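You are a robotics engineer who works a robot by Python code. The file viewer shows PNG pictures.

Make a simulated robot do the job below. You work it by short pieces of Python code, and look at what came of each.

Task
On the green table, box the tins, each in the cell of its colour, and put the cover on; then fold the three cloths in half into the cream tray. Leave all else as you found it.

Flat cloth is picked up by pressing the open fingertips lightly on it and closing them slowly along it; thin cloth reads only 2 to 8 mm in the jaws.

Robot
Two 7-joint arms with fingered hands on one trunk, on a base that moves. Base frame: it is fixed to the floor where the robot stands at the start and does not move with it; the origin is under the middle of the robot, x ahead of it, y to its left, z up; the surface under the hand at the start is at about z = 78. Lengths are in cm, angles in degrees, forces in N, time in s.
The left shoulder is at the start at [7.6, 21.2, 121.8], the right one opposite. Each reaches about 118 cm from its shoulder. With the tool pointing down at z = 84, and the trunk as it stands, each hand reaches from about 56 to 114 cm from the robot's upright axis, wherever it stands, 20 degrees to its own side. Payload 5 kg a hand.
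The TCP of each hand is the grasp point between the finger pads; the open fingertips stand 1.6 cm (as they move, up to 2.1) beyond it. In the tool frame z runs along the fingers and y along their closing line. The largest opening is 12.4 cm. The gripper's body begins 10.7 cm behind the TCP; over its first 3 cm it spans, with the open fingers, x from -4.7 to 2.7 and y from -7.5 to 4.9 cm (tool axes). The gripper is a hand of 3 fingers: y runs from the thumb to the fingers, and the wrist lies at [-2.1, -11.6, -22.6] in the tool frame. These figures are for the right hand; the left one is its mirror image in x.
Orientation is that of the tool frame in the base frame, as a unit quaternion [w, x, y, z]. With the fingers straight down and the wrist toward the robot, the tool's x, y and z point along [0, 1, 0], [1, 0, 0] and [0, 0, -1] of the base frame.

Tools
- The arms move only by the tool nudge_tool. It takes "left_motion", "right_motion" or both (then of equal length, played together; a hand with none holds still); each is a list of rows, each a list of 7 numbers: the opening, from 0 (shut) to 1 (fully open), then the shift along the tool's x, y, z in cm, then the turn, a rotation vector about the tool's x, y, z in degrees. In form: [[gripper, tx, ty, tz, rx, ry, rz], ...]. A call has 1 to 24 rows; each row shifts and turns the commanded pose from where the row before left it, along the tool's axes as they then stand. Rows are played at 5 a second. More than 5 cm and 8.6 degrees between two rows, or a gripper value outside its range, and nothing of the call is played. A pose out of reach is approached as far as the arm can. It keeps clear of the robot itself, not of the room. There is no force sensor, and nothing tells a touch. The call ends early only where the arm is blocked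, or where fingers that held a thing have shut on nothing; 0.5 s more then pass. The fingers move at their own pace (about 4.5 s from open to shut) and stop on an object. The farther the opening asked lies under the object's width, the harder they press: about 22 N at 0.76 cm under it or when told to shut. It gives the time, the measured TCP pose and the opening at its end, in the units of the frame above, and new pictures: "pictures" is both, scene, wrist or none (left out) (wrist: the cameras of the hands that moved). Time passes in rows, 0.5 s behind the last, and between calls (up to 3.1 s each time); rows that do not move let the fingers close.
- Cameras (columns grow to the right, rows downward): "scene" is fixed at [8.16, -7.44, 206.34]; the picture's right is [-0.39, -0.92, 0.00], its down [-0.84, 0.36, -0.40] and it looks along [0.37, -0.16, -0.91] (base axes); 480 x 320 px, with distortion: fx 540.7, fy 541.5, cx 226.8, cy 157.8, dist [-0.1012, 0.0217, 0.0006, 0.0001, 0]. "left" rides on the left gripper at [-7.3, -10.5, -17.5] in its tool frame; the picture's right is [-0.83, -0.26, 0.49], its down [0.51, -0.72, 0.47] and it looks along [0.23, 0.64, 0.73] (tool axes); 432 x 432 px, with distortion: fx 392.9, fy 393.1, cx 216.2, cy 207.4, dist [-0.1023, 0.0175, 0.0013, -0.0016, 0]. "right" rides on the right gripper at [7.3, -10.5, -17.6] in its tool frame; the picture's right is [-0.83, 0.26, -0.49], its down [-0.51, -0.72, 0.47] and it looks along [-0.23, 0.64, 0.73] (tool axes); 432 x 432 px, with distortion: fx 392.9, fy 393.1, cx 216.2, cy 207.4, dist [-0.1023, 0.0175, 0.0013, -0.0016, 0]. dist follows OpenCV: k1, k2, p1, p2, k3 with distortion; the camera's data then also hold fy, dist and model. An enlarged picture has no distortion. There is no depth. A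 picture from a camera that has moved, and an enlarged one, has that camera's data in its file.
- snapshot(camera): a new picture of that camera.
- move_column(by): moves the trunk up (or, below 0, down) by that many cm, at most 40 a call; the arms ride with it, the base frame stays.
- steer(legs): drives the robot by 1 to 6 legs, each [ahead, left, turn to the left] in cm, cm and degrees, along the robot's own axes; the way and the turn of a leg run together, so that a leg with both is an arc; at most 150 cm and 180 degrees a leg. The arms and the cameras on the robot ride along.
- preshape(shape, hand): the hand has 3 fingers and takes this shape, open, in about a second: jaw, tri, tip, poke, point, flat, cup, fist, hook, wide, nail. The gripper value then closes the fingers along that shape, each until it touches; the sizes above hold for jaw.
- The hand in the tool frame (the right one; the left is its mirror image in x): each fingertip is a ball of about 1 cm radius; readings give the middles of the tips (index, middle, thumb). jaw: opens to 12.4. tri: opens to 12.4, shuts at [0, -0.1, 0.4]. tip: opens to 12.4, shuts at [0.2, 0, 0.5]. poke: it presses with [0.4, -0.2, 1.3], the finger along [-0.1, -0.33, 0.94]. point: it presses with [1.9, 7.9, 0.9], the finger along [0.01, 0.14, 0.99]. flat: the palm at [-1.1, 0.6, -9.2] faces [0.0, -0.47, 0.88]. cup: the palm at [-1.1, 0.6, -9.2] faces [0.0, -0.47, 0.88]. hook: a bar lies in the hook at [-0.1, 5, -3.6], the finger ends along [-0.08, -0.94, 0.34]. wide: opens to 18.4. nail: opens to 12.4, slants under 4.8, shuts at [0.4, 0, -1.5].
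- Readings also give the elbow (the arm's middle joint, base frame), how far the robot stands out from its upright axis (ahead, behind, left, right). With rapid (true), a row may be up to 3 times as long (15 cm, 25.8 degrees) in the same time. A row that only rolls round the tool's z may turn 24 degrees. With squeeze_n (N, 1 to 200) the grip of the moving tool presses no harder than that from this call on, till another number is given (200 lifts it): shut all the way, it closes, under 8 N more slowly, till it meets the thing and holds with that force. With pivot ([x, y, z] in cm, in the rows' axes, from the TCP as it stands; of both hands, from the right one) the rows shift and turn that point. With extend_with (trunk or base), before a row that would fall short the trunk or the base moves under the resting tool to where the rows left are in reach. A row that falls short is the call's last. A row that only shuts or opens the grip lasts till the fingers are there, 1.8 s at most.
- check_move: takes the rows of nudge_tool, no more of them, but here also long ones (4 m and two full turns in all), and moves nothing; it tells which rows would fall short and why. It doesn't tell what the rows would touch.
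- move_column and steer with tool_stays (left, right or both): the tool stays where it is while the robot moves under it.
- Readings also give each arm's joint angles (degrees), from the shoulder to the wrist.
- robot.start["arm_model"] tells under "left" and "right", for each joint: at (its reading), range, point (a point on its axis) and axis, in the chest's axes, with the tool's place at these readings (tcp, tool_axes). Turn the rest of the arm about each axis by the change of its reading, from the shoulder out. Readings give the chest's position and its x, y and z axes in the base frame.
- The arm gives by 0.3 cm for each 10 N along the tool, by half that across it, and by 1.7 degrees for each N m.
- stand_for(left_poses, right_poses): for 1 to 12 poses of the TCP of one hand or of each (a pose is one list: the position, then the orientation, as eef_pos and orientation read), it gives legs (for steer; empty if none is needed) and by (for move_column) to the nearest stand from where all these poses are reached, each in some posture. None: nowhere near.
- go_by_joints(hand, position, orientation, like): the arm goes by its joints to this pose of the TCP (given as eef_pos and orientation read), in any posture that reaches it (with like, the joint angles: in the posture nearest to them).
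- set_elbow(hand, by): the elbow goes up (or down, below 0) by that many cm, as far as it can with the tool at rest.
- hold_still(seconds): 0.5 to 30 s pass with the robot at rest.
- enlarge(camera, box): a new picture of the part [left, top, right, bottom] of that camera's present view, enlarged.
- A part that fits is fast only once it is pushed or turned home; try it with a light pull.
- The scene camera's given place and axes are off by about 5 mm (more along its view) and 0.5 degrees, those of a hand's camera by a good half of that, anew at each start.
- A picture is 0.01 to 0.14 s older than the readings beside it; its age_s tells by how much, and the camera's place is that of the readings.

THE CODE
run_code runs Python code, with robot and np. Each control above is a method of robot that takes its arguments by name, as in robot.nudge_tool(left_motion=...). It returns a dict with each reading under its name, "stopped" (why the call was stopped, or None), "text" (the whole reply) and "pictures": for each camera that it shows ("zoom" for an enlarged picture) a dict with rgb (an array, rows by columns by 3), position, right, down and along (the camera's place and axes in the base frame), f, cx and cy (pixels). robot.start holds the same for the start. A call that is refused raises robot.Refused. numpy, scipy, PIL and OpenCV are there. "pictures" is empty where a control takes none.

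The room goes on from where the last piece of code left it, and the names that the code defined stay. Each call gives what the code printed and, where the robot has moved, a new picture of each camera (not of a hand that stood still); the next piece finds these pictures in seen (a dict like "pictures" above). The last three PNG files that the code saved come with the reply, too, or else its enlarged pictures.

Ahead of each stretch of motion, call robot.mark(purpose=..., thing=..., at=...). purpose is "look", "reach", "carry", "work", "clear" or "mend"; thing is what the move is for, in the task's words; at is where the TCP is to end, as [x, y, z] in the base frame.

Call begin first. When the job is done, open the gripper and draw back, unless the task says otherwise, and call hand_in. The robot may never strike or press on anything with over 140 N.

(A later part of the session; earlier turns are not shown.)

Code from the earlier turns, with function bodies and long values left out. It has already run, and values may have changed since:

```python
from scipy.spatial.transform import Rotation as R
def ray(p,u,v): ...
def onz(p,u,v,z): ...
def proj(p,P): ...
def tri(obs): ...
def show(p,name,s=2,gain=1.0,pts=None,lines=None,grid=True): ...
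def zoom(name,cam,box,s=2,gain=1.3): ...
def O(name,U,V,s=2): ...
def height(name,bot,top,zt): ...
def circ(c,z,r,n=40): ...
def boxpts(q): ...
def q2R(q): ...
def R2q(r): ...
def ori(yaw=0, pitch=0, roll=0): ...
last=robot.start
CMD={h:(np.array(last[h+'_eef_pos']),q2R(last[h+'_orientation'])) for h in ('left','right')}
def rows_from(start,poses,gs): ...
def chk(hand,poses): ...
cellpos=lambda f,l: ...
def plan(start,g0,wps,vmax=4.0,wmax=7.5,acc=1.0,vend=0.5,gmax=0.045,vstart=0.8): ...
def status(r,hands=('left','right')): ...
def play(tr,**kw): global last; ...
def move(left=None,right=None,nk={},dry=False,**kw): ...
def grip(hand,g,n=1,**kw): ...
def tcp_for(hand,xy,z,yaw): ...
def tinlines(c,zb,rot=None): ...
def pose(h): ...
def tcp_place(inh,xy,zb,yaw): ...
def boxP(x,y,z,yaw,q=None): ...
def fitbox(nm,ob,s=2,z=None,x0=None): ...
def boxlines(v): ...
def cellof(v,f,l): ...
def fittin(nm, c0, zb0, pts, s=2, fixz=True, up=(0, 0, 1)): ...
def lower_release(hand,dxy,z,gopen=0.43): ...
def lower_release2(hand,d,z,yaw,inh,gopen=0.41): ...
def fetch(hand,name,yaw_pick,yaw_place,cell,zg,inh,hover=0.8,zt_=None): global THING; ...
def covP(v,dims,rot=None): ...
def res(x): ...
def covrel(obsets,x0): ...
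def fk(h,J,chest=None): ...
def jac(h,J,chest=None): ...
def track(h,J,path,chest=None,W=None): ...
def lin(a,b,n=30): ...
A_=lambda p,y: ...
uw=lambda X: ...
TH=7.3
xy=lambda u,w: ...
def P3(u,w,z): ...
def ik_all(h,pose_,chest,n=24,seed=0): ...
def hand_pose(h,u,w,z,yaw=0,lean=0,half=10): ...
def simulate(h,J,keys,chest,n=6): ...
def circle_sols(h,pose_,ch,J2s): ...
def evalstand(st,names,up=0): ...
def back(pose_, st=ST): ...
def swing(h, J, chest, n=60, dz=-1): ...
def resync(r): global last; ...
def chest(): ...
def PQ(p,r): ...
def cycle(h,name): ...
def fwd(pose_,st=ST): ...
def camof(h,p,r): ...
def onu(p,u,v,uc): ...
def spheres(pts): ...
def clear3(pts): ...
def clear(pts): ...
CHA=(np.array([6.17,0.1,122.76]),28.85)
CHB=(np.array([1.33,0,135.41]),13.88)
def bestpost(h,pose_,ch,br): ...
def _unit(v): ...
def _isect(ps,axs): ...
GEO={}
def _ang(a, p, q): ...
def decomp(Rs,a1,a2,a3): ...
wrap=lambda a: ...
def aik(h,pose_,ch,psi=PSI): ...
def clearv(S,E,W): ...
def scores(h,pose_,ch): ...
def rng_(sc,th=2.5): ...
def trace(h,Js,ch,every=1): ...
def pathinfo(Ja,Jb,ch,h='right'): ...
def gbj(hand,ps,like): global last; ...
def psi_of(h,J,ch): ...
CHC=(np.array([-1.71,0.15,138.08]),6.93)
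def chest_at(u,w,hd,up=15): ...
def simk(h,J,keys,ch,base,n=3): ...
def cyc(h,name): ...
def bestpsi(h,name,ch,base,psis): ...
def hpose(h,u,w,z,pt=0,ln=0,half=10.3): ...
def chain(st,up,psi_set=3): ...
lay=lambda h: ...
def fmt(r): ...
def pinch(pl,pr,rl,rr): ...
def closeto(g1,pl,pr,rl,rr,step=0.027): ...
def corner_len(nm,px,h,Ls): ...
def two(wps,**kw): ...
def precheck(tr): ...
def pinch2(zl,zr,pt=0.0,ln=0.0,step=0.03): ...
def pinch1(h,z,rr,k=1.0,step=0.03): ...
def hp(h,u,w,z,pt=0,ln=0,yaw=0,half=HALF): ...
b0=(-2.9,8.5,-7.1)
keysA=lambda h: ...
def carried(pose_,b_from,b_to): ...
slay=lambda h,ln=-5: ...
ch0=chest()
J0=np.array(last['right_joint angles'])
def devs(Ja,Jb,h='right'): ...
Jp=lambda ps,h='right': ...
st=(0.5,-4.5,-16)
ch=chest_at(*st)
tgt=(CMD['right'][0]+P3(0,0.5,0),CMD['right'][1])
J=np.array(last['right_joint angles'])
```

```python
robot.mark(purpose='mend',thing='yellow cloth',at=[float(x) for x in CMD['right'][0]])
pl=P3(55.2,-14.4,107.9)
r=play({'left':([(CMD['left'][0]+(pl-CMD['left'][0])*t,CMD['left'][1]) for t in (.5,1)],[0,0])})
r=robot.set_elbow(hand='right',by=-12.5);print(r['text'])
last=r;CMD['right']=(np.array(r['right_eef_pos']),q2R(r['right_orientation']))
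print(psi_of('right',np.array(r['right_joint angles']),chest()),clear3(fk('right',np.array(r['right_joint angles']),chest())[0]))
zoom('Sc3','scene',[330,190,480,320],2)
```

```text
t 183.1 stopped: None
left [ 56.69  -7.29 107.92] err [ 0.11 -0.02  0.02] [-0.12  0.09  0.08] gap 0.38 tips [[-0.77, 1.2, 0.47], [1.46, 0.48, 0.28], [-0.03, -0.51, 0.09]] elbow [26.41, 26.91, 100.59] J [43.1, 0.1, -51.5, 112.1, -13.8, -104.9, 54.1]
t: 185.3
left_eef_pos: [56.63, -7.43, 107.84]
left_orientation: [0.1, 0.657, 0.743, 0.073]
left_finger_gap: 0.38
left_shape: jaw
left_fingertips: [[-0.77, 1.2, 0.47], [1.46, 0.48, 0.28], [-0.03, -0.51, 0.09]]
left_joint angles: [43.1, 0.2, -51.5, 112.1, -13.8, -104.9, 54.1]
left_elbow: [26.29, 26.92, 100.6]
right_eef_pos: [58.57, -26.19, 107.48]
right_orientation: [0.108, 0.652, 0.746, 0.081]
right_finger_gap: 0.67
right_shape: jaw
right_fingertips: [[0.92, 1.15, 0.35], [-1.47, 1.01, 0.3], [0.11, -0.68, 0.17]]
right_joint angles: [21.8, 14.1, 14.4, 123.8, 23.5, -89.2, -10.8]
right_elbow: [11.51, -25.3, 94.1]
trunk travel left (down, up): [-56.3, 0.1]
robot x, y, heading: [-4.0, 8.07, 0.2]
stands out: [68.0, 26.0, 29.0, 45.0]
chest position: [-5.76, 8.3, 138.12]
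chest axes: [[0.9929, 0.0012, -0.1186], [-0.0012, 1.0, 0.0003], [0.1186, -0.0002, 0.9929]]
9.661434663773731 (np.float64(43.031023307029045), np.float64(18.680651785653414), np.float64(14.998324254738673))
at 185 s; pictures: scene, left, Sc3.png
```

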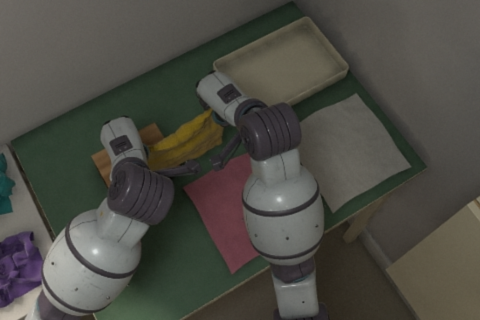

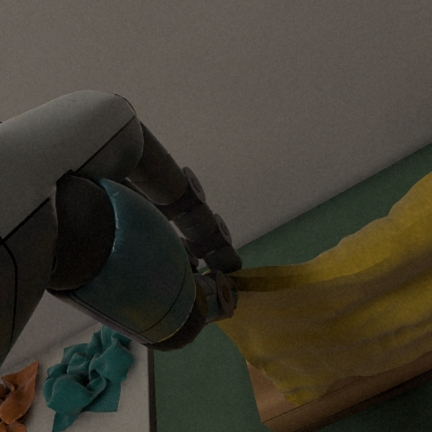

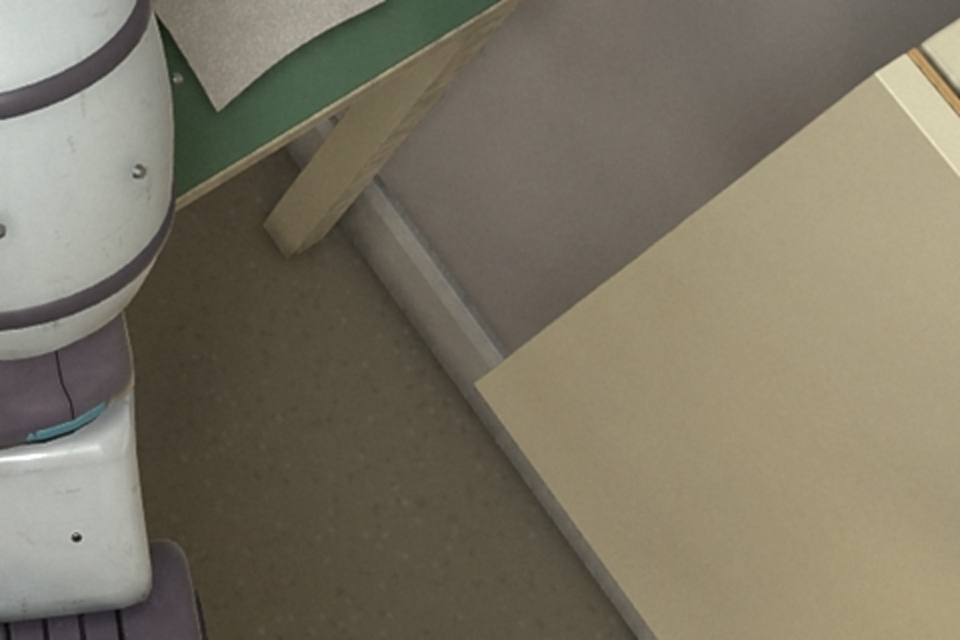

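```python
def sim_stay(h,J,pose_,b_from,b_to,n=8):
    J=np.array(J,float);cs=[]
    for t in np.linspace(0,1,n+1)[1:]:
        b=np.array(b_from)+(np.array(b_to)-np.array(b_from))*t;ch=chest_at(*b)
        o=track(h,J,[pose_],ch);J=o[-1][0];cs.append(clear3(o[-1][1]))
    return J,np.min(cs,0),o[-1][1],ch
JR=np.array(last['right_joint angles']);JL=np.array(last['left_joint angles'])
print(chest()[0],chest_at(*b0)[0])
for st in [(0.5,-4.5,-16),(0.5,-8,-10),(0.5,-2,-16),(0.5,-10,-7)]:
    J,c,pts,ch=sim_stay('right',JR,CMD['right'],b0,st)
    print(st,'stay: psi',psi_of('right',J,ch).round(),c.round(1),'elbow',uw(pts[3]).round(),J.round())
    for nm,k in (('direct',[]),('fwd first',[hp('right',72,-32,111,14,-3)])):
        s=simk('right',J,[CMD['right']]+k+slay('right'),ch,st,n=4)
        print('   ',nm,s['c'].round(1),'psi',np.array([psi_of('right',x[0],ch) for x in s['o']])[3::4].round(),'cab',np.array([clear3(x[1])[1] for x in s['o']])[3::4].round(1))
    # forward first at the old stand, then carried
    k=hp('right',72,-30,111,14,-3);s0=simk('right',JR,[CMD['right'],k],chest(),b0)
    s=simk('right',s0['J'],[carried(k,b0,st)]+slay('right'),ch,st,n=4)
    print('    carried',s0['c'].round(1),s['c'].round(1),'psi',np.array([psi_of('right',x[0],ch) for x in s['o']])[3::4].round(),'cab',np.array([clear3(x[1])[1] for x in s['o']])[::2].round(1))
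```

```text
[ -5.76   8.3  138.12] [ -5.67   8.21 138.08]
(0.5, -4.5, -16) stay: psi 5.0 [41.9 13.5 13.3] elbow [  9. -32.] [ 22.   4.  -6. 130.  10. -92.  -5.]
    direct [ 5.7 -3.2 12.8] psi [ 9.  8. 15.  9. 11.] cab [ 2.4  3.5 -3.2  3.3  1. ]
    fwd first [ 5.7 -3.1 11.4] psi [ 6.  8.  8. 15.  9. 10.] cab [11.9  2.5  3.7 -3.1  3.4  1.1]
    carried [36.9 16.9 13.5] [ 5.7 -3.2 16.5] psi [ 9.  8. 15.  9. 11.] cab [ 1.5  1.8  2.6  3.2  1.2 -2.6 -2.3  1.   2.6  1.4]
(0.5, -8, -10) stay: psi 5.0 [39.9 11.2 12.3] elbow [ 10. -34.] [ 19.   4.  -4. 134.   6. -93.  -3.]
    direct [ 5.7 -5.5 11.6] psi [10.  9. 16. 11. 12.] cab [ 1.5  2.5 -5.5  1.1 -0.6]
    fwd first [ 5.7 -5.2 10.1] psi [ 5.  9.  9. 15. 10. 11.] cab [10.7  1.8  2.7 -5.2  1.3 -0.4]
    carried [36.9 16.9 13.5] [ 5.7 -5.5 14.5] psi [10.  9. 16. 11. 12.] cab [ 3.3  2.1  1.8  2.3 -0.2 -4.9 -4.7 -1.1  0.5 -0.3]
(0.5, -2, -16) stay: psi 6.0 [42.3 14.6 13.5] elbow [  9. -31.] [ 22.   5.  -3. 129.  13. -92.  -6.]
    direct [ 5.7 -1.9 13.1] psi [ 9.  8. 15.  8. 11.] cab [ 3.2  4.6 -1.9  4.8  2.2]
    fwd first [ 5.7 -1.7 11.7] psi [ 6.  8.  8. 15.  8. 10.] cab [12.8  3.3  4.7 -1.7  4.9  2.3]
    carried [36.9 16.9 13.5] [ 5.7 -1.8 17.3] psi [ 9.  8. 15.  8. 11.] cab [ 3.1  2.8  3.5  4.2  2.4 -1.1 -0.9  2.5  4.   2.7]
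(0.5, -10, -7) stay: psi 5.0 [38.7 10.  11.8] elbow [ 10. -35.] [ 18.   4.  -4. 136.   4. -94.  -1.]
    direct [ 5.7 -6.8 11. ] psi [10. 10. 16. 11. 12.] cab [ 0.6  1.5 -6.8  0.1 -1.3]
    fwd first [ 5.7 -6.4  9.5] psi [ 5.  9.  9. 16. 10. 11.] cab [10.2  1.   1.8 -6.4  0.4 -1. ]
    carried [36.9 16.9 13.5] [ 5.7 -6.7 13.4] psi [10. 10. 16. 11. 12.] cab [ 4.1  1.7  0.9  1.3 -0.7 -6.  -6.  -2.2 -0.4 -1.1]
at 185 s; pictures: none, as the robot has not moved
```

```python
def slay2(h,pr,ln,prf=0,lnf=-8,w=-63):
    if h=='right': return [hp(h,74,w,106,pr+10,ln),hp(h,75.5,w,100,pr+5,ln),hp(h,63,w,88,pr,ln),hp(h,73,w,81.5,prf,lnf),hp(h,72,w,92,prf,lnf)]
    return [hp(h,74,w,106,20,ln),hp(h,75.5,w,100,20,ln),hp(h,63,w,88,12,ln),hp(h,73,w,81.5,12,lnf),hp(h,72,w,92,12,lnf)]
for st in [(0.5,-4.5,-16),(0.5,-1,-16),(0.5,0,-22),(0.5,3,-22)]:
    ch=chest_at(*st)
    for pr,ln in [(5,-5),(-15,-5),(5,-18),(-15,-18)]:
        kR=hp('right',68,-30,111,pr+15,ln);kL=hp('left',68,-30,111,20,ln)
        s0=simk('right',JR,[CMD['right'],kR],chest(),b0)
        s=simk('right',s0['J'],[carried(kR,b0,st)]+slay2('right',pr,ln),ch,st,n=2)
        l0=simk('left',JL,[CMD['left'],kL],chest(),b0);l=simk('left',l0['J'],[carried(kL,b0,st)]+slay2('left',pr,ln),ch,st,n=2)
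        print(st,pr,ln,'R e%.1f'%s['err'],'wall %.1f'%s['c'][0],'psi',np.array([psi_of('right',x[0],ch) for x in s['o']])[1::2].round(),'cab',np.array([clear3(x[1])[1] for x in s['o']]).round(),'lim',min(s['lim'].min(),s0['lim'].min()).round(),'| L e%.1f'%l['err'],l['lim'][[1,3,5]].round())
```

```text
(0.5, -4.5, -16) 5 -5 R e0.0 wall 4.7 psi [ 9. 10. 16. 12. 13.] cab [-0.  2.  3.  3. -1. -4. -1.  4.  3.  2.] lim 26.0 | L e0.0 [ 4. 34. 30.]
(0.5, -4.5, -16) -15 -5 R e0.0 wall 4.7 psi [12. 12. 18. 13. 14.] cab [ 3.  5.  6.  7.  4. -1.  1.  4.  3.  2.] lim 18.0 | L e0.0 [ 4. 34. 30.]
(0.5, -4.5, -16) 5 -18 R e0.0 wall 5.9 psi [14. 15. 21. 15. 16.] cab [-1.  1.  1.  2. -2. -4. -2.  4.  2.  2.] lim 25.0 | L e0.0 [ 3. 34. 39.]
(0.5, -4.5, -16) -15 -18 R e0.0 wall 5.9 psi [17. 18. 23. 14. 15.] cab [ 2.  4.  5.  6.  2. -3.  0.  4.  2.  2.] lim 19.0 | L e0.0 [ 3. 34. 39.]
(0.5, -1, -16) 5 -5 R e0.0 wall 4.7 psi [ 9. 10. 16. 12. 14.] cab [ 2.  3.  4.  5.  0. -2.  1.  6.  5.  4.] lim 26.0 | L e8.5 [ 1. 18. 30.]
(0.5, -1, -16) -15 -5 R e0.0 wall 4.7 psi [11. 11. 18. 12. 14.] cab [4. 7. 8. 9. 5. 1. 3. 6. 5. 4.] lim 18.0 | L e8.5 [ 1. 18. 30.]
(0.5, -1, -16) 5 -18 R e0.0 wall 5.9 psi [15. 15. 21. 14. 16.] cab [ 2.  2.  3.  3. -1. -2. -0.  6.  4.  3.] lim 25.0 | L e8.9 [ 1. 18. 40.]
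(0.5, -1, -16) -15 -18 R e0.0 wall 5.9 psi [17. 17. 23. 13. 15.] cab [ 3.  7.  7.  8.  4. -1.  2.  6.  4.  3.] lim 19.0 | L e8.9 [ 1. 18. 40.]
(0.5, 0, -22) 5 -5 R e0.5 wall 4.7 psi [ 8.  9. 15.  8. 12.] cab [ 1.  3.  4.  5.  1. -1.  2.  9.  6.  5.] lim 8.0 | L e0.0 [ 3. 24. 30.]
(0.5, 0, -22) -15 -5 R e194.0 wall 4.7 psi [  11. -173.  153.  153.  153.] cab [ 2.  8.  9. 10. 34. 34. 34. 34. 34. 34.] lim 1.0 | L e0.0 [ 3. 24. 30.]
(0.5, 0, -22) 5 -18 R e0.4 wall 5.9 psi [14. 14. 20. 10. 19.] cab [ 1.  2.  3.  4.  1. -1.  1.  9.  5.  3.] lim 8.0 | L e0.0 [ 2. 24. 39.]
(0.5, 0, -22) -15 -18 R e0.7 wall 5.9 psi [16. 16. 22.  8. 11.] cab [ 1.  7.  8. 10.  5.  1.  4.  9.  6.  5.] lim 8.0 | L e0.0 [ 2. 24. 39.]
(0.5, 3, -22) 5 -5 R e194.4 wall 4.7 psi [  8.   8.  15.  14. 153.] cab [ 3.  5.  6.  7.  3.  1.  4. -4. 37. 37.] lim 1.0 | L e14.8 [ 1.  9. 31.]
(0.5, 3, -22) -15 -5 R e196.0 wall 4.7 psi [  9. 153. 153. 153. 153.] cab [ 4. 10. 17. 37. 37. 37. 37. 37. 37. 37.] lim 1.0 | L e14.8 [ 1.  9. 31.]
(0.5, 3, -22) 5 -18 R e83.9 wall 1.5 psi [ 14.  14.  20.   5. 141.] cab [ 3.  4.  5.  6.  2.  1.  3. 21. 13. 10.] lim 1.0 | L e173.4 [1. 1. 1.]
(0.5, 3, -22) -15 -18 R e177.1 wall 7.8 psi [16. 15. 22. 58. 37.] cab [ 3.  8. 10. 12.  7.  3.  6. 37. -8. -6.] lim 1.0 | L e173.4 [1. 1. 1.]
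at 185 s; pictures: none, as the robot has not moved
```

```python
print(CHA,CHB,CHC)
def ev(h,ps_,ch,psi):
    a=aik(h,ps_,ch,np.array([float(psi)]))
    if a is None: return None
    J=a[0]['B'][0];g=GEO[h];return np.minimum(J-g['lo'],g['hi']-J),np.array(clear3(fk(h,J,ch)[0])),J
KR=dict(top=hp('right',75.5,-63,100,5,-5),mid=hp('right',63,-63,88,-5,-5),end=hp('right',73,-63,81.5,3,-6),grey=hp('right',52,-65,79.6,0,-9),greyup=hp('right',52,-65,104,5,-9),pink=hp('right',52,-35.5,79.6,0,0))
KL=dict(top=hp('left',75.5,-63,100,20,-5),mid=hp('left',63,-63,88,12,-5),end=hp('left',73,-63,81.5,10,-6),grey=hp('left',52,-65,79.6,0,-9),pink=hp('left',52,-35.5,79.6,0,0))
res=[]
for up in (15,8,0):
  for w in (-5,0,5,10):
    for hd in (-15,-22,-29,-36):
        ch=chest_at(0.5,w,hd,up)
        R_={k:ev('right',v,ch,12) for k,v in KR.items()};L_={k:ev('left',v,ch,50) for k,v in KL.items()}
        if any(v is None for v in list(R_.values())+list(L_.values())): continue
        print(up,w,hd,'cab',{k:round(v[1][1]) for k,v in R_.items()},'tab',round(min(v[1][2] for v in R_.values())),'Rj4',round(min(v[2][3] for v in R_.values())),round(max(v[2][3] for v in R_.values())),'Rlim',np.min([v[0] for v in R_.values()],0)[[1,5]].round(),'Lj4',round(min(v[2][3] for v in L_.values())),'Llim',np.min([v[0] for v in L_.values()],0)[[1,5]].round())
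```

```text
(array([  6.17,   0.1 , 122.76]), 28.85) (array([  1.33,   0.  , 135.41]), 13.88) (array([ -1.71,   0.15, 138.08]), 6.93)
15 -5 -15 cab {'top': 4, 'mid': -2, 'end': 3, 'grey': -2, 'greyup': -6, 'pink': 8} tab 12 Rj4 48 105 Rlim [33. 26.] Lj4 33 Llim [ 5. 22.]
15 -5 -22 cab {'top': 4, 'mid': -2, 'end': 3, 'grey': -3, 'greyup': -6, 'pink': 8} tab 12 Rj4 38 102 Rlim [32. 27.] Lj4 43 Llim [15. 20.]
15 -5 -29 cab {'top': 4, 'mid': -2, 'end': 5, 'grey': -3, 'greyup': -6, 'pink': 8} tab 13 Rj4 22 98 Rlim [30. 29.] Lj4 51 Llim [23. 19.]
15 0 -22 cab {'top': 6, 'mid': 1, 'end': 8, 'grey': -1, 'greyup': -4, 'pink': 10} tab 12 Rj4 16 99 Rlim [33. 29.] Lj4 20 Llim [ 2. 20.]
8 -5 -15 cab {'top': 5, 'mid': -1, 'end': 3, 'grey': -2, 'greyup': -7, 'pink': 8} tab 8 Rj4 70 119 Rlim [33. 15.] Lj4 60 Llim [14. 11.]
8 -5 -22 cab {'top': 4, 'mid': -2, 'end': 2, 'grey': -3, 'greyup': -8, 'pink': 7} tab 8 Rj4 65 116 Rlim [33. 17.] Lj4 67 Llim [21.  9.]
8 -5 -29 cab {'top': 3, 'mid': -2, 'end': 2, 'grey': -3, 'greyup': -9, 'pink': 7} tab 9 Rj4 59 113 Rlim [32. 19.] Lj4 73 Llim [28.  8.]
8 -5 -36 cab {'top': 3, 'mid': -3, 'end': 2, 'grey': -3, 'greyup': -9, 'pink': 7} tab 9 Rj4 51 109 Rlim [27. 21.] Lj4 78 Llim [34.  7.]
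8 0 -15 cab {'top': 7, 'mid': 1, 'end': 5, 'grey': 0, 'greyup': -6, 'pink': 10} tab 8 Rj4 63 116 Rlim [34. 17.] Lj4 48 Llim [ 7. 10.]
8 0 -22 cab {'top': 6, 'mid': 0, 'end': 4, 'grey': -1, 'greyup': -6, 'pink': 9} tab 8 Rj4 57 113 Rlim [34. 19.] Lj4 56 Llim [15.  9.]
8 0 -29 cab {'top': 6, 'mid': 0, 'end': 4, 'grey': -1, 'greyup': -6, 'pink': 9} tab 9 Rj4 49 109 Rlim [33. 21.] Lj4 63 Llim [22.  7.]
8 0 -36 cab {'top': 6, 'mid': 0, 'end': 4, 'grey': -1, 'greyup': -6, 'pink': 9} tab 9 Rj4 40 106 Rlim [28. 23.] Lj4 70 Llim [29.  6.]
8 5 -15 cab {'top': 9, 'mid': 4, 'end': 7, 'grey': 2, 'greyup': -3, 'pink': 12} tab 8 Rj4 53 112 Rlim [35. 20.] Lj4 29 Llim [-4. 11.]
8 5 -22 cab {'top': 8, 'mid': 3, 'end': 7, 'grey': 1, 'greyup': -3, 'pink': 11} tab 8 Rj4 46 109 Rlim [34. 21.] Lj4 42 Llim [7. 9.]
8 5 -29 cab {'top': 8, 'mid': 2, 'end': 7, 'grey': 0, 'greyup': -3, 'pink': 11} tab 9 Rj4 37 106 Rlim [33. 23.] Lj4 51 Llim [16.  7.]
8 5 -36 cab {'top': 8, 'mid': 2, 'end': 8, 'grey': 0, 'greyup': -3, 'pink': 11} tab 9 Rj4 18 102 Rlim [29. 25.] Lj4 59 Llim [23.  5.]
0 -5 -15 cab {'top': 5, 'mid': 1, 'end': 4, 'grey': -3, 'greyup': -4, 'pink': 7} tab 0 Rj4 80 128 Rlim [34.  7.] Lj4 71 Llim [14. -0.]
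0 -5 -22 cab {'top': 4, 'mid': 0, 'end': 3, 'grey': -4, 'greyup': -5, 'pink': 6} tab 1 Rj4 75 125 Rlim [34.  8.] Lj4 77 Llim [21. -2.]
0 -5 -29 cab {'top': 4, 'mid': -1, 'end': 3, 'grey': -4, 'greyup': -5, 'pink': 6} tab 3 Rj4 70 121 Rlim [32. 10.] Lj4 83 Llim [28. -3.]
0 -5 -36 cab {'top': 3, 'mid': -1, 'end': 2, 'grey': -5, 'greyup': -6, 'pink': 6} tab 4 Rj4 64 118 Rlim [28. 12.] Lj4 88 Llim [35. -5.]
0 0 -15 cab {'top': 8, 'mid': 2, 'end': 6, 'grey': -1, 'greyup': -4, 'pink': 10} tab 2 Rj4 73 125 Rlim [35.  9.] Lj4 60 Llim [ 8. -0.]
0 0 -22 cab {'top': 7, 'mid': 1, 'end': 5, 'grey': -2, 'greyup': -5, 'pink': 9} tab 3 Rj4 68 122 Rlim [35. 11.] Lj4 67 Llim [15. -2.]
0 0 -29 cab {'top': 6, 'mid': 0, 'end': 4, 'grey': -2, 'greyup': -6, 'pink': 8} tab 4 Rj4 62 118 Rlim [33. 13.] Lj4 74 Llim [22. -4.]
0 0 -36 cab {'top': 6, 'mid': 0, 'end': 4, 'grey': -3, 'greyup': -7, 'pink': 8} tab 5 Rj4 55 114 Rlim [30. 15.] Lj4 80 Llim [30. -5.]
0 5 -15 cab {'top': 10, 'mid': 4, 'end': 8, 'grey': 1, 'greyup': -3, 'pink': 12} tab 3 Rj4 65 121 Rlim [37. 12.] Lj4 47 Llim [1. 0.]
0 5 -22 cab {'top': 9, 'mid': 3, 'end': 7, 'grey': 1, 'greyup': -4, 'pink': 11} tab 4 Rj4 60 118 Rlim [36. 13.] Lj4 56 Llim [ 9. -2.]
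0 5 -29 cab {'top': 8, 'mid': 2, 'end': 6, 'grey': 0, 'greyup': -5, 'pink': 11} tab 4 Rj4 53 114 Rlim [34. 15.] Lj4 63 Llim [17. -4.]
0 5 -36 cab {'top': 8, 'mid': 2, 'end': 6, 'grey': -1, 'greyup': -6, 'pink': 10} tab 5 Rj4 44 111 Rlim [31. 17.] Lj4 70 Llim [24. -5.]
0 10 -15 cab {'top': 11, 'mid': 6, 'end': 10, 'grey': 4, 'greyup': -2, 'pink': 13} tab 3 Rj4 55 116 Rlim [38. 15.] Lj4 24 Llim [-10.   2.]
0 10 -22 cab {'top': 11, 'mid': 5, 'end': 9, 'grey': 3, 'greyup': -2, 'pink': 13} tab 4 Rj4 49 113 Rlim [37. 16.] Lj4 40 Llim [ 2. -1.]
0 10 -29 cab {'top': 10, 'mid': 5, 'end': 9, 'grey': 2, 'greyup': -3, 'pink': 12} tab 5 Rj4 40 110 Rlim [36. 18.] Lj4 50 Llim [11. -3.]
0 10 -36 cab {'top': 10, 'mid': 4, 'end': 9, 'grey': 1, 'greyup': -3, 'pink': 12} tab 5 Rj4 27 106 Rlim [32. 20.] Lj4 59 Llim [19. -5.]
at 185 s; pictures: none, as the robot has not moved
```

```python
ch0=chest();p0,r0=CMD['right'];psi0=psi_of('right',JR,ch0);print(psi0)
def endpsi(keys,J=JR,ch=ch0):
    s=simk('right',J,keys,ch,b0,n=5);return round(psi_of('right',s['J'],ch),1),round(s['err'],2),s['lim'].min().round()
for nm,d in dict(fw=P3(15,0,0),left=P3(0,15,0),up=P3(0,0,15),dn=P3(0,0,-15)).items(): print(nm,endpsi([(p0,r0),(p0+d,r0)]))
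for nm,r1 in dict(yawp=ori(TH+30,15,-3),yawm=ori(TH-30,15,-3),ptp=ori(TH,45,-3),ptm=ori(TH,-10,-3),lnp=ori(TH,15,27),lnp45=ori(TH,15,42),both=ori(TH+20,35,27),both2=ori(TH-20,35,27)).items(): print(nm,endpsi([(p0,r0),(p0,r1)]))
```

```text
9.661434663773731
fw (np.float64(7.5), np.float64(0.0), np.float64(24.0))
left (np.float64(5.6), np.float64(0.0), np.float64(13.0))
up (np.float64(8.3), np.float64(0.0), np.float64(8.0))
dn (np.float64(10.0), np.float64(0.0), np.float64(21.0))
yawp (np.float64(14.4), np.float64(0.0), np.float64(22.0))
yawm (np.float64(3.6), np.float64(0.0), np.float64(18.0))
ptp (np.float64(6.6), np.float64(0.0), np.float64(17.0))
ptm (np.float64(13.3), np.float64(0.0), np.float64(1.0))
lnp (np.float64(0.1), np.float64(0.0), np.float64(20.0))
lnp45 (np.float64(-4.5), np.float64(0.0), np.float64(17.0))
both (np.float64(2.8), np.float64(0.0), np.float64(23.0))
both2 (np.float64(-3.0), np.float64(0.0), np.float64(19.0))
at 185 s; pictures: none, as the robot has not moved
```

```python
for st in [(0.5,-4.5,-16),(0.5,-2,-18)]:
  ch=chest_at(*st);print(st)
  for k,v in KR.items():
    out=[]
    for ps in (10,0,-10,-20,-30,-40):
        l,c,J=ev('right',v,ch,ps);E=fk('right',J,ch)[0][3];rel=R.from_euler('z',-(TH+st[2]),degrees=True).apply(E-P3(st[0],st[1],0))
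        out.append('%d:c%.0f t%.0f J2 %.0f E(%.0f,%.0f,%.0f)'%(ps,c[1],c[2],J[1],*rel))
    print(' ',k,' | '.join(out))
print(robot.start['text'][:1500])
```

```text
(0.5, -4.5, -16)
  top 10:c4 t24 J2 20 E(36,-37,111) | 0:c7 t23 J2 15 E(37,-34,110) | -10:c10 t24 J2 11 E(38,-31,111) | -20:c12 t24 J2 6 E(40,-28,111) | -30:c14 t26 J2 3 E(41,-25,113) | -40:c16 t28 J2 -1 E(42,-23,115)
  mid 10:c-1 t17 J2 19 E(28,-38,102) | 0:c3 t16 J2 14 E(30,-34,102) | -10:c7 t16 J2 9 E(31,-30,102) | -20:c11 t16 J2 4 E(33,-27,103) | -30:c15 t18 J2 0 E(35,-24,105) | -40:c17 t20 J2 -3 E(37,-21,107)
  end 10:c4 t19 J2 18 E(34,-36,107) | 0:c6 t19 J2 14 E(34,-34,107) | -10:c8 t19 J2 11 E(35,-31,107) | -20:c11 t19 J2 7 E(36,-29,107) | -30:c13 t20 J2 4 E(38,-27,108) | -40:c14 t20 J2 2 E(39,-25,110)
  grey 10:c-2 t13 J2 17 E(17,-37,96) | 0:c1 t13 J2 12 E(19,-33,95) | -10:c4 t13 J2 7 E(22,-29,96) | -20:c8 t12 J2 2 E(25,-25,97) | -30:c11 t12 J2 -2 E(28,-22,99) | -40:c13 t14 J2 -6 E(31,-19,101)
  greyup 10:c-5 t18 J2 23 E(22,-41,100) | 0:c-1 t16 J2 17 E(25,-36,100) | -10:c4 t14 J2 11 E(28,-32,100) | -20:c9 t15 J2 5 E(31,-27,101) | -30:c13 t17 J2 -0 E(34,-23,104) | -40:c15 t20 J2 -5 E(37,-20,107)
  pink 10:c8 t12 J2 8 E(7,-28,91) | 0:c11 t11 J2 1 E(8,-22,90) | -10:c14 t11 J2 -7 E(9,-17,91) | -20:c17 t12 J2 -14 E(11,-11,92) | -30:c19 t12 J2 -20 E(13,-6,94) | -40:c21 t13 J2 -27 E(16,-2,97)
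(0.5, -2, -18)
  top 10:c5 t26 J2 19 E(38,-37,113) | 0:c8 t26 J2 15 E(39,-34,113) | -10:c11 t26 J2 11 E(40,-32,113) | -20:c13 t27 J2 7 E(41,-29,114) | -30:c15 t28 J2 4 E(42,-27,115) | -40:c16 t30 J2 1 E(43,-24,117)
  mid 10:c0 t19 J2 20 E(30,-38,104) | 0:c4 t18 J2 15 E(32,-34,104) | -10:c8 t18 J2 10 E(33,-31,104) | -20:c11 t18 J2 6 E(35,-28,105) | -30:c14 t20 J2 2 E(37,-25,107) | -40:c17 t22 J2 -2 E(38,-22,109)
  end 10:c5 t20 J2 18 E(36,-36,110) | 0:c7 t20 J2 15 E(37,-34,110) | -10:c9 t20 J2 12 E(38,-32,110) | -20:c10 t20 J2 9 E(38,-31,110) | -30:c12 t20 J2 7 E(39,-29,111) | -40:c14 t20 J2 5 E(40,-28,112)
  grey 10:c-1 t14 J2 18 E(20,-37,97) | 0:c2 t14 J2 13 E(22,-33,97) | -10:c5 t13 J2 8 E(24,-30,97) | -20:c8 t13 J2 3 E(27,-26,98) | -30:c11 t13 J2 -1 E(29,-23,100) | -40:c13 t15 J2 -4 E(32,-21,102)
  greyup 10:c-3 t19 J2 24 E(24,-41,101) | 0:c0 t17 J2 17 E(26,-37,101) | -10:c5 t15 J2 11 E(29,-32,101) | -20:c9 t16 J2 6 E(32,-28,103) | -30:c13 t18 J2 1 E(35,-24,105) | -40:c15 t21 J2 -4 E(38,-21,108)
  pink 10:c9 t12 J2 9 E(9,-29,91) | 0:c12 t11 J2 1 E(10,-23,91) | -10:c15 t11 J2 -6 E(11,-17,91) | -20:c17 t12 J2 -13 E(13,-12,92) | -30:c19 t12 J2 -20 E(15,-7,94) | -40:c21 t12 J2 -26 E(18,-3,97)
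t: 0.0
left_eef_pos: [63.84, 13.76, 98.61]
left_orientation: [0.003, 0.707, 0.707, 0.001]
left_finger_gap: 12.38
left_shape: jaw
left_fingertips: [[-0.9, 7.09, 0.46], [1.49, 7.17, 0.45], [-0.01, -7.2, 0.28]]
left_joint angles: [87.6, 48.5, -55.1, 131.0, 44.9, -97.3, 65.5]
left_elbow: [37.7, 55.11, 106.0]
right_eef_pos: [57.44, -39.44, 101.36]
right_orientation: [0.001, 0.71, 0.704, 0.0]
right_finger_gap: 12.38
right_shape: jaw
right_fingertips: [[0.9, 7.03, 0.36], [-1.62, 7.21, 0.52], [-0.03, -7.22, 0.22]]
right_joint angles: [26.2, 111.9, -5.9, 133.1, 66.6, -44.8, 60.5]
right_elbow: [12.0, -65.7, 139.08]
trunk travel left (down, up): [-41.3, 15.1]
robot x, y, heading: [-0.08, -0.31, 0.1]
stands out: [73.0, 27.0, 64.0, 75.0]
chest position: [5.88, 0.0, 122.74]
chest axes: [[0.8762, 0.0, -0.482], [-0.0001, 1.0, 0.0], [0.482, 0.0, 0.8762]]
at 185 s; pictures: none, as the robot has not moved
```

```python
def trick(yaw,pt,ln,u=65,w=-25,z=111.5,dry=True):
    L=[dict(p=P3(57,-15,110.5),r=ori(TH,17,-3),rad=3),dict(p=P3(u+.3,w+9.2,z+.3),r=ori(TH,22,-3))]
    Rr=[dict(p=P3(56.8,-33,110),r=ori(TH+yaw*.3,15+(pt-15)*.3,-3+(ln+3)*.3),rad=3),dict(p=P3(u-.3,w-7.8,z-.3),r=ori(TH+yaw,pt,ln))]
    return move(left=L,right=Rr,vmax=2.0,wmax=4.5,acc=0.4,dry=True)
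for a in [(-15,25,32),(-25,30,35),(-25,35,40)]:
    tr=trick(*a);precheck(tr)
    print(robot.check_move(**{h+'_motion':rows_from(CMD[h],tr[h][0],tr[h][1]) for h in tr})['text'][:300])
```

```text
rows 11
left err 0.02 clear [65.  45.3 13.9] lim [110.  23.  95.  32. 149.  10. 118.] end psi 32 elbow [34. 23.] 105.0
right err 0.02 clear [36.1 18.9 11.3] lim [ 88.  27. 121.  21. 126.  26. 162.] end psi -7 elbow [ 16. -20.] 96.0
every row is in reach
left fingertips at the last pose, as now bent (base frame): [[68.2, -8.0, 111.8], [67.2, -5.8, 111.7], [66.4, -7.4, 111.5]]
right fingertips at the last pose, as now bent (base frame): [[69.4, -23.5, 111.8], [69.5, -25.6, 110.7], [67.7, -24.1, 110.9]]
rows 12
left err 0.01 clear [65.  45.3 13.9] lim [110.  23.  95.  32. 149.  10. 118.] end psi 32 elbow [34. 23.] 105.0
right err 0.02 clear [39.3 18.9 11.2] lim [ 88.  23. 121.  20. 131.  26. 162.] end psi -9 elbow [ 14. -16.] 94.0
every row is in reach
left fingertips at the last pose, as now bent (base frame): [[68.2, -8.0, 111.8], [67.2, -5.8, 111.7], [66.4, -7.4, 111.5]]
right fingertips at the last pose, as now bent (base frame): [[69.4, -23.6, 111.9], [69.4, -25.7, 110.7], [67.8, -24.0, 110.8]]
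rows 13
left err 0.01 clear [65.  45.3 13.9] lim [110.  23.  95.  32. 149.  10. 118.] end psi 32 elbow [34. 23.] 105.0
right err 0.02 clear [37.9 18.9 11.5] lim [ 88.  22. 119.  20. 122.  26. 162.] end psi -10 elbow [ 13. -16.] 94.0
every row is in reach
left fingertips at the last pose, as now bent (base frame): [[68.2, -8.0, 111.8], [67.2, -5.8, 111.7], [66.4, -7.4, 111.5]]
right fingertips at the last pose, as now bent (base frame): [[69.3, -23.6, 112.0], [69.5, -25.7, 110.8], [67.8, -24.0, 110.8]]
at 186 s; pictures: scene
```

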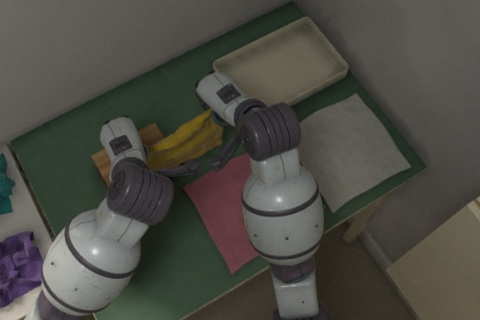

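```python
tr=trick(-18,27,33)
robot.mark(purpose='carry',thing='yellow cloth',at=[float(x) for x in tr['right'][0][-1][0]])
r=play(tr)
def psis(): return {h:round(psi_of(h,np.array(last[h+'_joint angles']),chest()),1) for h in ('left','right')}
print(psis())
print(aik('right',CMD['right'],chest(),np.array([20,0,-8,-15,-20,-25,-30,-35.]))[1].round(1),aik('right',CMD['right'],chest(),np.array([20,0,-8,-15,-20,-25,-30,-35.]))[0]['B'][:,1].round())
```

```text
rows 11
t 189.0 stopped: None
left [ 66.87  -7.33 111.72] err [ 0.09  0.04 -0.08] [-0.29  0.28  0.16] gap 0.38 tips [[-0.77, 1.2, 0.47], [1.46, 0.48, 0.28], [-0.03, -0.51, 0.09]] elbow [30.49, 26.7, 104.29] J [49.8, -0.2, -49.2, 102.3, -14.7, -94.7, 53.3]
right [ 68.3  -24.34 111.22] err [-0.04 -0.03  0.02] [-0.03 -0.28 -0.03] gap 0.52 tips [[0.74, 1.08, 0.43], [-1.65, 0.86, 0.36], [0.01, -0.73, 0.29]] elbow [14.2, -23.8, 94.69] J [25.3, 11.9, 19.1, 111.2, 41.2, -68.4, 4.2]
{'left': np.float64(31.2), 'right': np.float64(4.9)}
[[ 11.2 -32.5  96.7]
 [ 15.5 -21.   94.6]
 [ 17.5 -16.4  94.9]
 [ 19.4 -12.6  95.8]
 [ 20.9 -10.   96.7]
 [ 22.3  -7.4  97.8]
 [ 23.8  -5.   99.2]
 [ 25.2  -2.8 100.8]] [ 23.   8.   2.  -2.  -6.  -9. -12. -15.]
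at 189 s; pictures: scene, right, left
```

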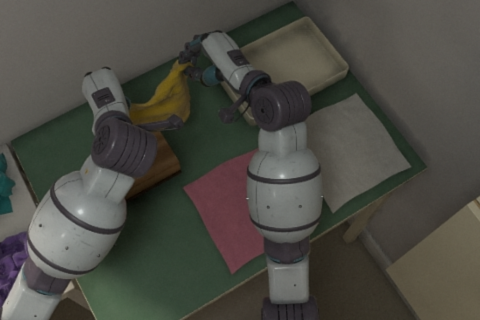

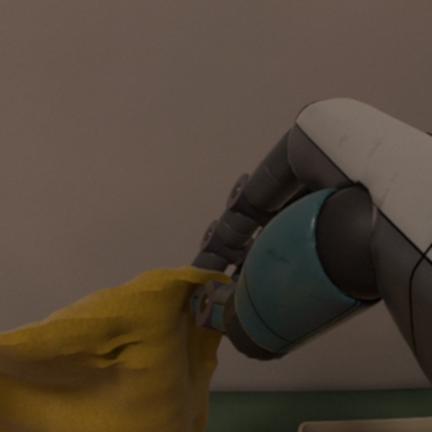

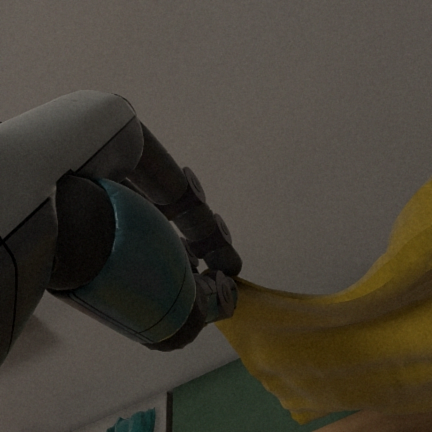

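```python
tr_tr=tr
def pathJ(h,Ja,Jb,n=12):
    a=fk(h,np.array(Ja),ch0);b=fk(h,np.array(Jb),ch0);return lin((a[2],R.from_matrix(a[3])),(b[2],R.from_matrix(b[3])),n)
D=[('left',[23.7,19.4,-47.1,108.7,-3.7,-85.5,56.4],[42.8,-0.3,-53.0,111.9,-14.8,-105.3,54.8]),('right',[4.1,17.2,-10.3,118.4,10.8,-74.5,10.7],[17.6,28.7,8.0,123.8,30.2,-82.6,3.0]),('left',list(JL),last['left_joint angles']),('right',list(JR),last['right_joint angles'])]
for h,a,b in D:
    print(h,'start %.1f true %.1f'%(psi_of(h,np.array(a),ch0),psi_of(h,np.array(b),ch0)),[round(psi_of(h,track(h,a,pathJ(h,a,b),ch0,W=[1,1,1,1,k,k,k])[-1][0],ch0),1) for k in (1,2,4,10,50)])
zoom('Ly8','left',[150,220,330,400],2,1.9);zoom('Ry8','right',[110,220,290,400],2,1.6)
```

```text
left start 32.1 true 28.5 [np.float64(28.2), np.float64(26.5), np.float64(25.3), np.float64(24.2), np.float64(23.5)]
right start 21.0 true 27.0 [np.float64(29.3), np.float64(28.5), np.float64(28.0), np.float64(27.5), np.float64(27.2)]
left start 28.3 true 31.4 [np.float64(31.8), np.float64(30.9), np.float64(30.2), np.float64(29.6), np.float64(29.1)]
right start 9.7 true 4.8 [np.float64(-7.3), np.float64(-1.5), np.float64(3.2), np.float64(6.9), np.float64(9.4)]
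at 191 s; pictures: Ly8.png, Ry8.png
```

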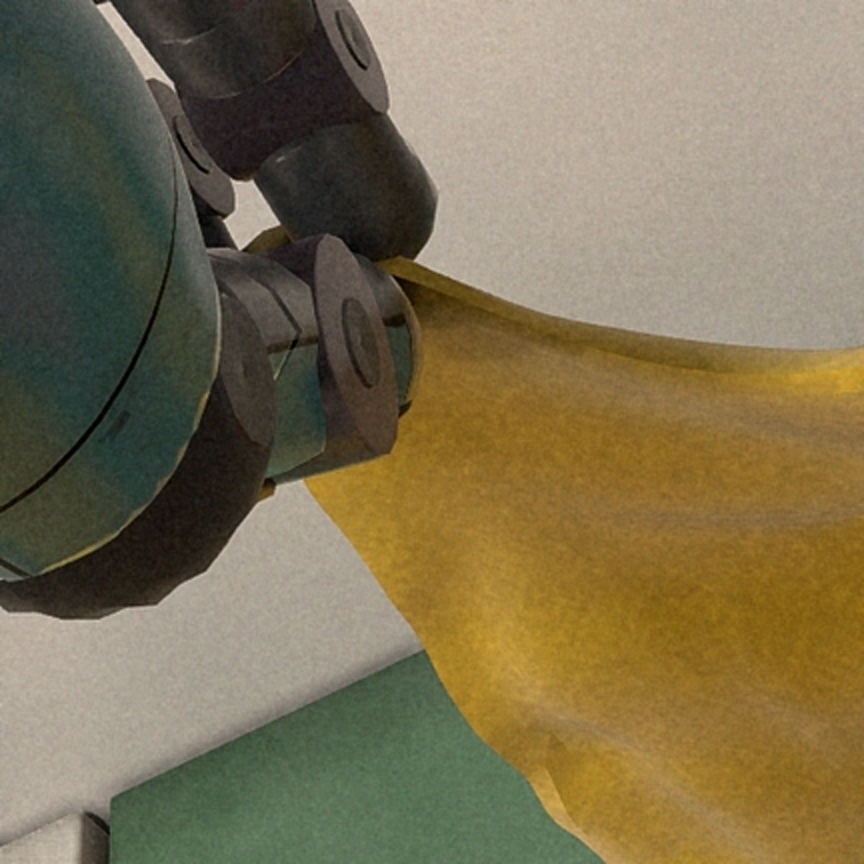

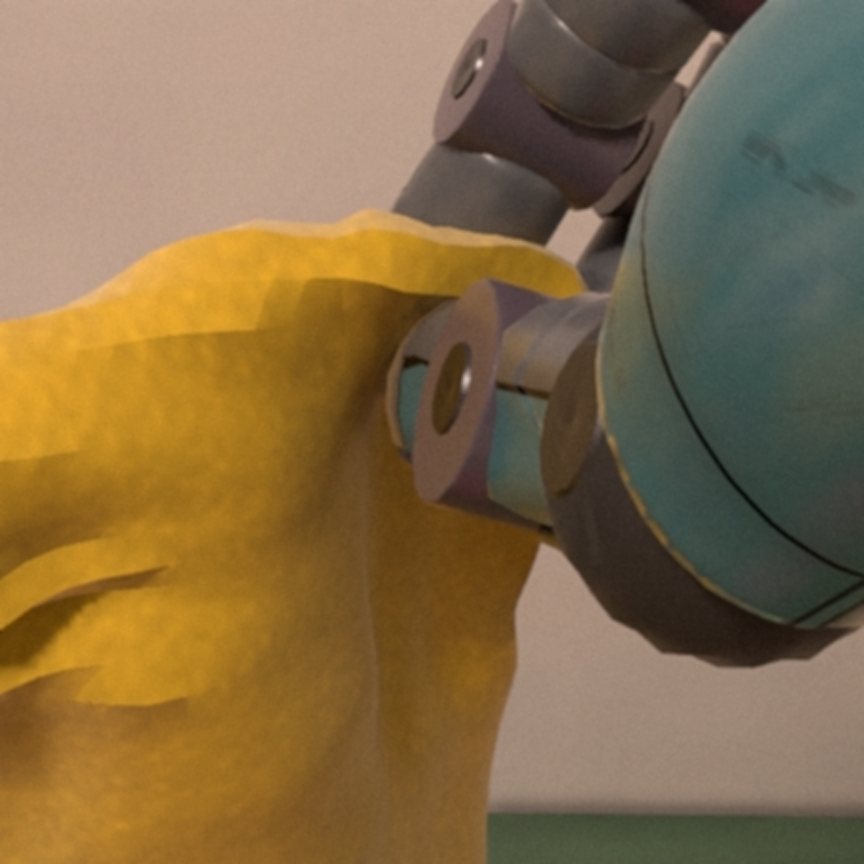

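```python
JR=np.array(last['right_joint angles']);JL=np.array(last['left_joint angles'])
def sim_col(h,J,pose_,st,u0,u1):
    for up in np.linspace(u0,u1,6)[1:]:
        ch=chest_at(*st,up);o=track(h,J,[pose_],ch);J=o[-1][0]
    return J,ch
def rep(s,ch,st,n=2,h='right'):
    o=s['o'][n-1::n]
    return 'e%.1f psi %s cab %s wall %.1f tab %.0f rad %s lim %s'%(s['err'],np.array([psi_of(h,x[0],ch) for x in o]).round(),np.array([clear3(x[1])[1] for x in s['o']]).round(),s['c'][0],s['c'][2],np.array([np.linalg.norm(uw(x[1][3])-st[:2]) for x in o]).round(),s['lim'][[1,3,5]].round())
for st,up in [((0,1,-16),8),((0,3,-19),8),((0,3,-19),5),((0.5,-3,-17),15)]:
    pR=carried(CMD['right'],b0,st);pL=carried(CMD['left'],b0,st)
    J,ch=sim_col('right',JR,pR,st,15,up);Jl,_=sim_col('left',JL,pL,st,15,up)
    print(st,up,'pair',uw((pR[0]+pL[0])/2).round(),'psi after column',psi_of('right',J,ch).round(),psi_of('left',Jl,ch).round())
    k1=hp('right',76,-46,111,28,30,yaw=0);k1=(k1[0],ori(TH-28,28,33))
    s=simk('right',J,[pR,k1],ch,st,n=2);print('  leaning on:',rep(s,ch,st))
    k2=hp('right',75,-50,110,10,-8);s=simk('right',J,[pR,k2],ch,st,n=2);print('  unlean:',rep(s,ch,st))
    for ps in (0,-25):
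        J2=aik('right',k2,ch,np.array([float(ps)]))[0]['B'][0]
        s=simk('right',J2,[k2]+slay2('right',-5,-5,0,-6),ch,st,n=2);print('  lay from',ps,rep(s,ch,st))
    s=simk('left',Jl,[pL,hp('left',75,-50,110,22,-8)]+slay2('left',-5,-5,0,-6),ch,st,n=2);print('  left',rep(s,ch,st,h='left'))
```

```text
(0, 1, -16) 8 pair [ 62. -42.] psi after column 8.0 28.0
  leaning on: e0.0 psi [5.] cab [6. 8.] wall 18.1 tab 6 rad [48.] lim [38. 33. 43.]
  unlean: e0.0 psi [27.] cab [-0.  4.] wall 18.9 tab 10 rad [59.] lim [48. 37. 32.]
  lay from 0 e0.0 psi [-0.  1.  6.  3.  3.] cab [13. 11. 11. 11.  8.  4.  6.  9.  9.  9.] wall 4.7 tab 9 rad [58. 58. 52. 53. 54.] lim [39. 55. 25.]
  lay from -25 e0.0 psi [-25. -23. -20. -22. -22.] cab [20. 17. 17. 17. 17. 15. 16. 17. 17. 17.] wall 4.7 tab 10 rad [56. 56. 49. 51. 52.] lim [24. 55. 22.]
  left e0.2 psi [26. 26. 26. 20. 23. 22.] cab [40. 43. 40. 36. 36. 37. 33. 29. 32. 36. 36. 36.] wall 28.2 tab 12 rad [44. 43. 42. 35. 39. 40.] lim [ 1. 43. 16.]
(0, 3, -19) 8 pair [ 60. -43.] psi after column 8.0 28.0
  leaning on: e0.0 psi [6.] cab [7. 8.] wall 18.1 tab 7 rad [49.] lim [37. 35. 44.]
  unlean: e0.0 psi [26.] cab [-0.  4.] wall 18.9 tab 11 rad [59.] lim [48. 38. 34.]
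  lay from 0 e0.0 psi [-0.  1.  6.  2.  3.] cab [13. 11. 11. 12.  8.  4.  7.  9.  9.  9.] wall 4.7 tab 11 rad [58. 58. 53. 54. 55.] lim [37. 48. 27.]
  lay from -25 e0.0 psi [-25. -23. -20. -22. -22.] cab [21. 18. 17. 17. 17. 15. 16. 16. 17. 17.] wall 4.7 tab 12 rad [56. 57. 50. 53. 53.] lim [24. 48. 24.]
  left e0.0 psi [25. 26. 26. 20. 23. 22.] cab [39. 43. 40. 36. 36. 37. 33. 29. 33. 36. 36. 36.] wall 28.2 tab 12 rad [45. 44. 43. 36. 40. 41.] lim [ 1. 42. 16.]
(0, 3, -19) 5 pair [ 60. -43.] psi after column 9.0 27.0
  leaning on: e0.0 psi [7.] cab [5. 8.] wall 18.1 tab 4 rad [51.] lim [39. 32. 40.]
  unlean: e0.0 psi [28.] cab [-1.  4.] wall 18.9 tab 9 rad [61.] lim [50. 36. 31.]
  lay from 0 e0.0 psi [-0.  1.  6.  3.  3.] cab [13. 11. 12. 12.  9.  5.  7. 10.  9. 10.] wall 4.7 tab 8 rad [60. 59. 54. 55. 56.] lim [38. 55. 24.]
  lay from -25 e0.0 psi [-25. -23. -20. -23. -22.] cab [21. 18. 18. 18. 18. 16. 17. 17. 18. 18.] wall 4.7 tab 9 rad [58. 58. 51. 53. 54.] lim [24. 55. 20.]
  left e0.0 psi [24. 25. 25. 19. 21. 21.] cab [39. 43. 40. 36. 37. 37. 33. 30. 33. 36. 36. 36.] wall 28.2 tab 9 rad [46. 45. 44. 37. 41. 42.] lim [ 1. 41. 13.]
(0.5, -3, -17) 15 pair [ 62. -47.] psi after column 5.0 31.0
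  leaning on: e0.0 psi [1.] cab [6. 8.] wall 18.1 tab 13 rad [41.] lim [32. 43. 51.]
  unlean: e0.0 psi [21.] cab [-0.  2.] wall 17.7 tab 16 rad [51.] lim [42. 46. 39.]
  lay from 0 e0.0 psi [0. 1. 6. 1. 3.] cab [9. 7. 8. 8. 5. 1. 4. 7. 6. 6.] wall 4.7 tab 17 rad [52. 53. 47. 50. 50.] lim [35. 35. 35.]
  lay from -25 e0.0 psi [-24. -23. -20. -23. -22.] cab [17. 14. 14. 13. 13. 11. 11. 11. 12. 13.] wall 4.7 tab 17 rad [50. 51. 44. 49. 48.] lim [22. 35. 33.]
  left e0.4 psi [30. 30. 30. 24. 28. 26.] cab [39. 43. 39. 35. 35. 36. 32. 28. 31. 34. 34. 35.] wall 28.2 tab 18 rad [41. 39. 38. 31. 35. 36.] lim [ 1. 27. 25.]
at 191 s; pictures: none, as the robot has not moved
```

```python
robot.mark(purpose='carry',thing='yellow cloth',at=[float(x) for x in CMD['right'][0]])
r=robot.move_column(by=-7,tool_stays='both');resync(r);status(r);print(psis(),r['trunk travel left (down, up)'],r['chest position'],r['chest axes'],chest_at(*b0,8))
print(clear3(fk('right',np.array(r['right_joint angles']),chest())[0]))
```

```text
t 192.4 stopped: None
left [ 66.83  -7.27 111.83] err [0. 0. 0.] [0. 0. 0.] gap 0.38 tips [[-0.77, 1.2, 0.47], [1.46, 0.48, 0.28], [-0.03, -0.51, 0.09]] elbow [35.91, 23.69, 98.0] J [64.6, -3.9, -46.6, 110.0, -16.4, -104.7, 47.5]
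right [ 68.34 -24.27 111.31] err [0. 0. 0.] [0. 0. 0.] gap 0.49 tips [[0.74, 1.08, 0.43], [-1.65, 0.86, 0.36], [0.01, -0.73, 0.29]] elbow [19.38, -27.02, 88.51] J [39.8, 15.8, 19.7, 120.4, 42.0, -76.5, 12.8]
{'left': np.float64(28.2), 'right': np.float64(7.6)} [-49.3, 7.1] [-0.75, 8.38, 131.21] [[0.9364, 0.0011, -0.3511], [-0.0012, 1.0, 0.0], [0.3511, 0.0005, 0.9364]] (array([  0.29,   7.99, 131.54]), array([[ 0.93, -0.  ,  0.36],
       [ 0.  ,  1.  ,  0.  ],
       [-0.36,  0.  ,  0.93]]))
(np.float64(37.111887793143616), np.float64(16.41436543082488), np.float64(5.58369528806076))
at 192 s; pictures: scene
```

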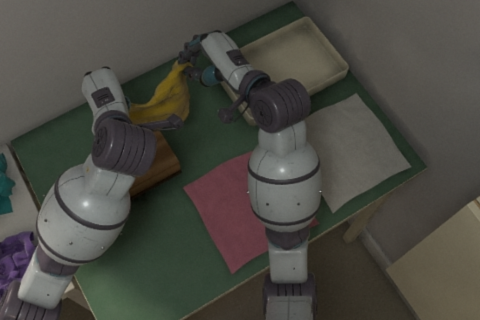

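```python
CH8=(R.from_euler('z',-0.2,degrees=True).apply(chest()[0]-[-4.0,8.07,0]),20.56)
def chest8(u,w,hd):
    Rz=R.from_euler('z',TH+hd,degrees=True).as_matrix();return (Rz@CH8[0]+P3(u,w,0),Rz@R.from_euler('y',CH8[1],degrees=True).as_matrix())
st=(0,2,-17)
L=[dict(p=P3(70,-20,111.5),r=ori(TH,23,-5),rad=4),dict(p=P3(77.5,-26.6,110.3),r=ori(TH+6,24,-8))]
Rr=[dict(p=P3(70,-37.6,111),r=ori(TH-7,20,14),rad=4),dict(p=P3(79,-45.6,109.7),r=ori(TH+6,12,-8))]
tr=move(left=L,right=Rr,vmax=2.2,wmax=4.5,acc=0.4,dry=True);precheck(tr)
print(robot.check_move(**{h+'_motion':rows_from(CMD[h],tr[h][0],tr[h][1]) for h in tr})['text'][:400])
for h in tr: c=carried(tr[h][0][-1],b0,st);print(h,uw(c[0]).round(1))
```

```text
rows 13
left err 0.02 clear [54.1 48.8 11.2] lim [ 98.  10. 100.  35. 144.  11. 114.] end psi 27 elbow [41. 11.] 104.0
right err 0.01 clear [31.1 10.2  5.6] lim [105.  40. 128.  25. 122.  32. 160.] end psi 24 elbow [ 27. -41.] 104.0
every row is in reach
left fingertips at the last pose, as now bent (base frame): [[81.7, -17.2, 110.4], [80.5, -15.1, 110.1], [79.8, -16.8, 109.9]]
right fingertips at the last pose, as now bent (base frame): [[85.0, -34.2, 109.2], [85.3, -36.6, 109.6], [83.4, -35.4, 109.2]]
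left [ 73.2 -46.4]
right [ 71.4 -65.4]
at 193 s; pictures: scene
```

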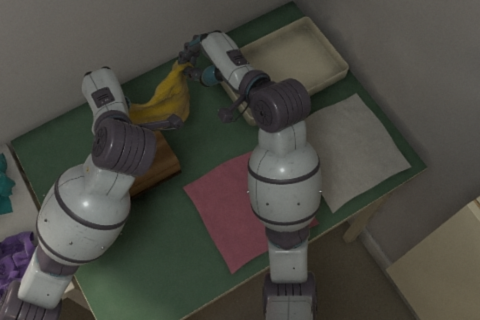

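```python
robot.mark(purpose='carry',thing='yellow cloth',at=[float(x) for x in tr['right'][0][-1][0]])
r=play(tr);print(psis())
zmin=aik('right',CMD['right'],chest(),np.array([0.]))[1][0][2];dz=zmin-r['right_elbow'][2];print('dz',dz)
def elbow(h,by):
    global last
    r=robot.set_elbow(hand=h,by=float(by));last=r;CMD[h]=(np.array(r[h+'_eef_pos']),q2R(r[h+'_orientation']));status(r,[h]);print(psis(),'clear',np.round(clear3(fk('right',np.array(r['right_joint angles']),chest())[0]),1));return r
r=elbow('right',dz-1.0)
```

```text
t 195.7 stopped: None
left [ 80.26 -16.61 110.2 ] err [ 0.01 -0.07 -0.1 ] [ 0.04 -0.13 -0.19] gap 0.38 tips [[-0.77, 1.2, 0.47], [1.46, 0.48, 0.28], [-0.04, -0.44, 0.09]] elbow [46.1, 24.6, 114.61] J [89.4, -1.9, -69.3, 81.1, 4.5, -90.4, 79.8]
right [ 84.12 -35.22 109.57] err [-0.03 -0.03 -0.13] [ 0.1   0.23 -0.1 ] gap 0.52 tips [[0.74, 1.08, 0.43], [-1.65, 0.86, 0.36], [0.01, -0.73, 0.29]] elbow [32.29, -37.21, 103.5] J [64.5, 31.1, -3.5, 86.9, 34.7, -80.3, -12.5]
{'left': np.float64(60.5), 'right': np.float64(24.4)}
dz -2.5251592060865278
t 196.9 stopped: None
right [ 84.13 -35.24 109.57] err [0. 0. 0.] [0. 0. 0.] gap 0.52 tips [[0.74, 1.08, 0.43], [-1.65, 0.86, 0.36], [0.01, -0.73, 0.29]] elbow [34.91, -30.51, 101.3] J [65.0, 21.1, 7.6, 86.9, 25.4, -85.7, -21.8]
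{'left': np.float64(60.4), 'right': np.float64(9.3)} clear [31.2 18.3 14.3]
at 197 s; pictures: scene, right, left
```

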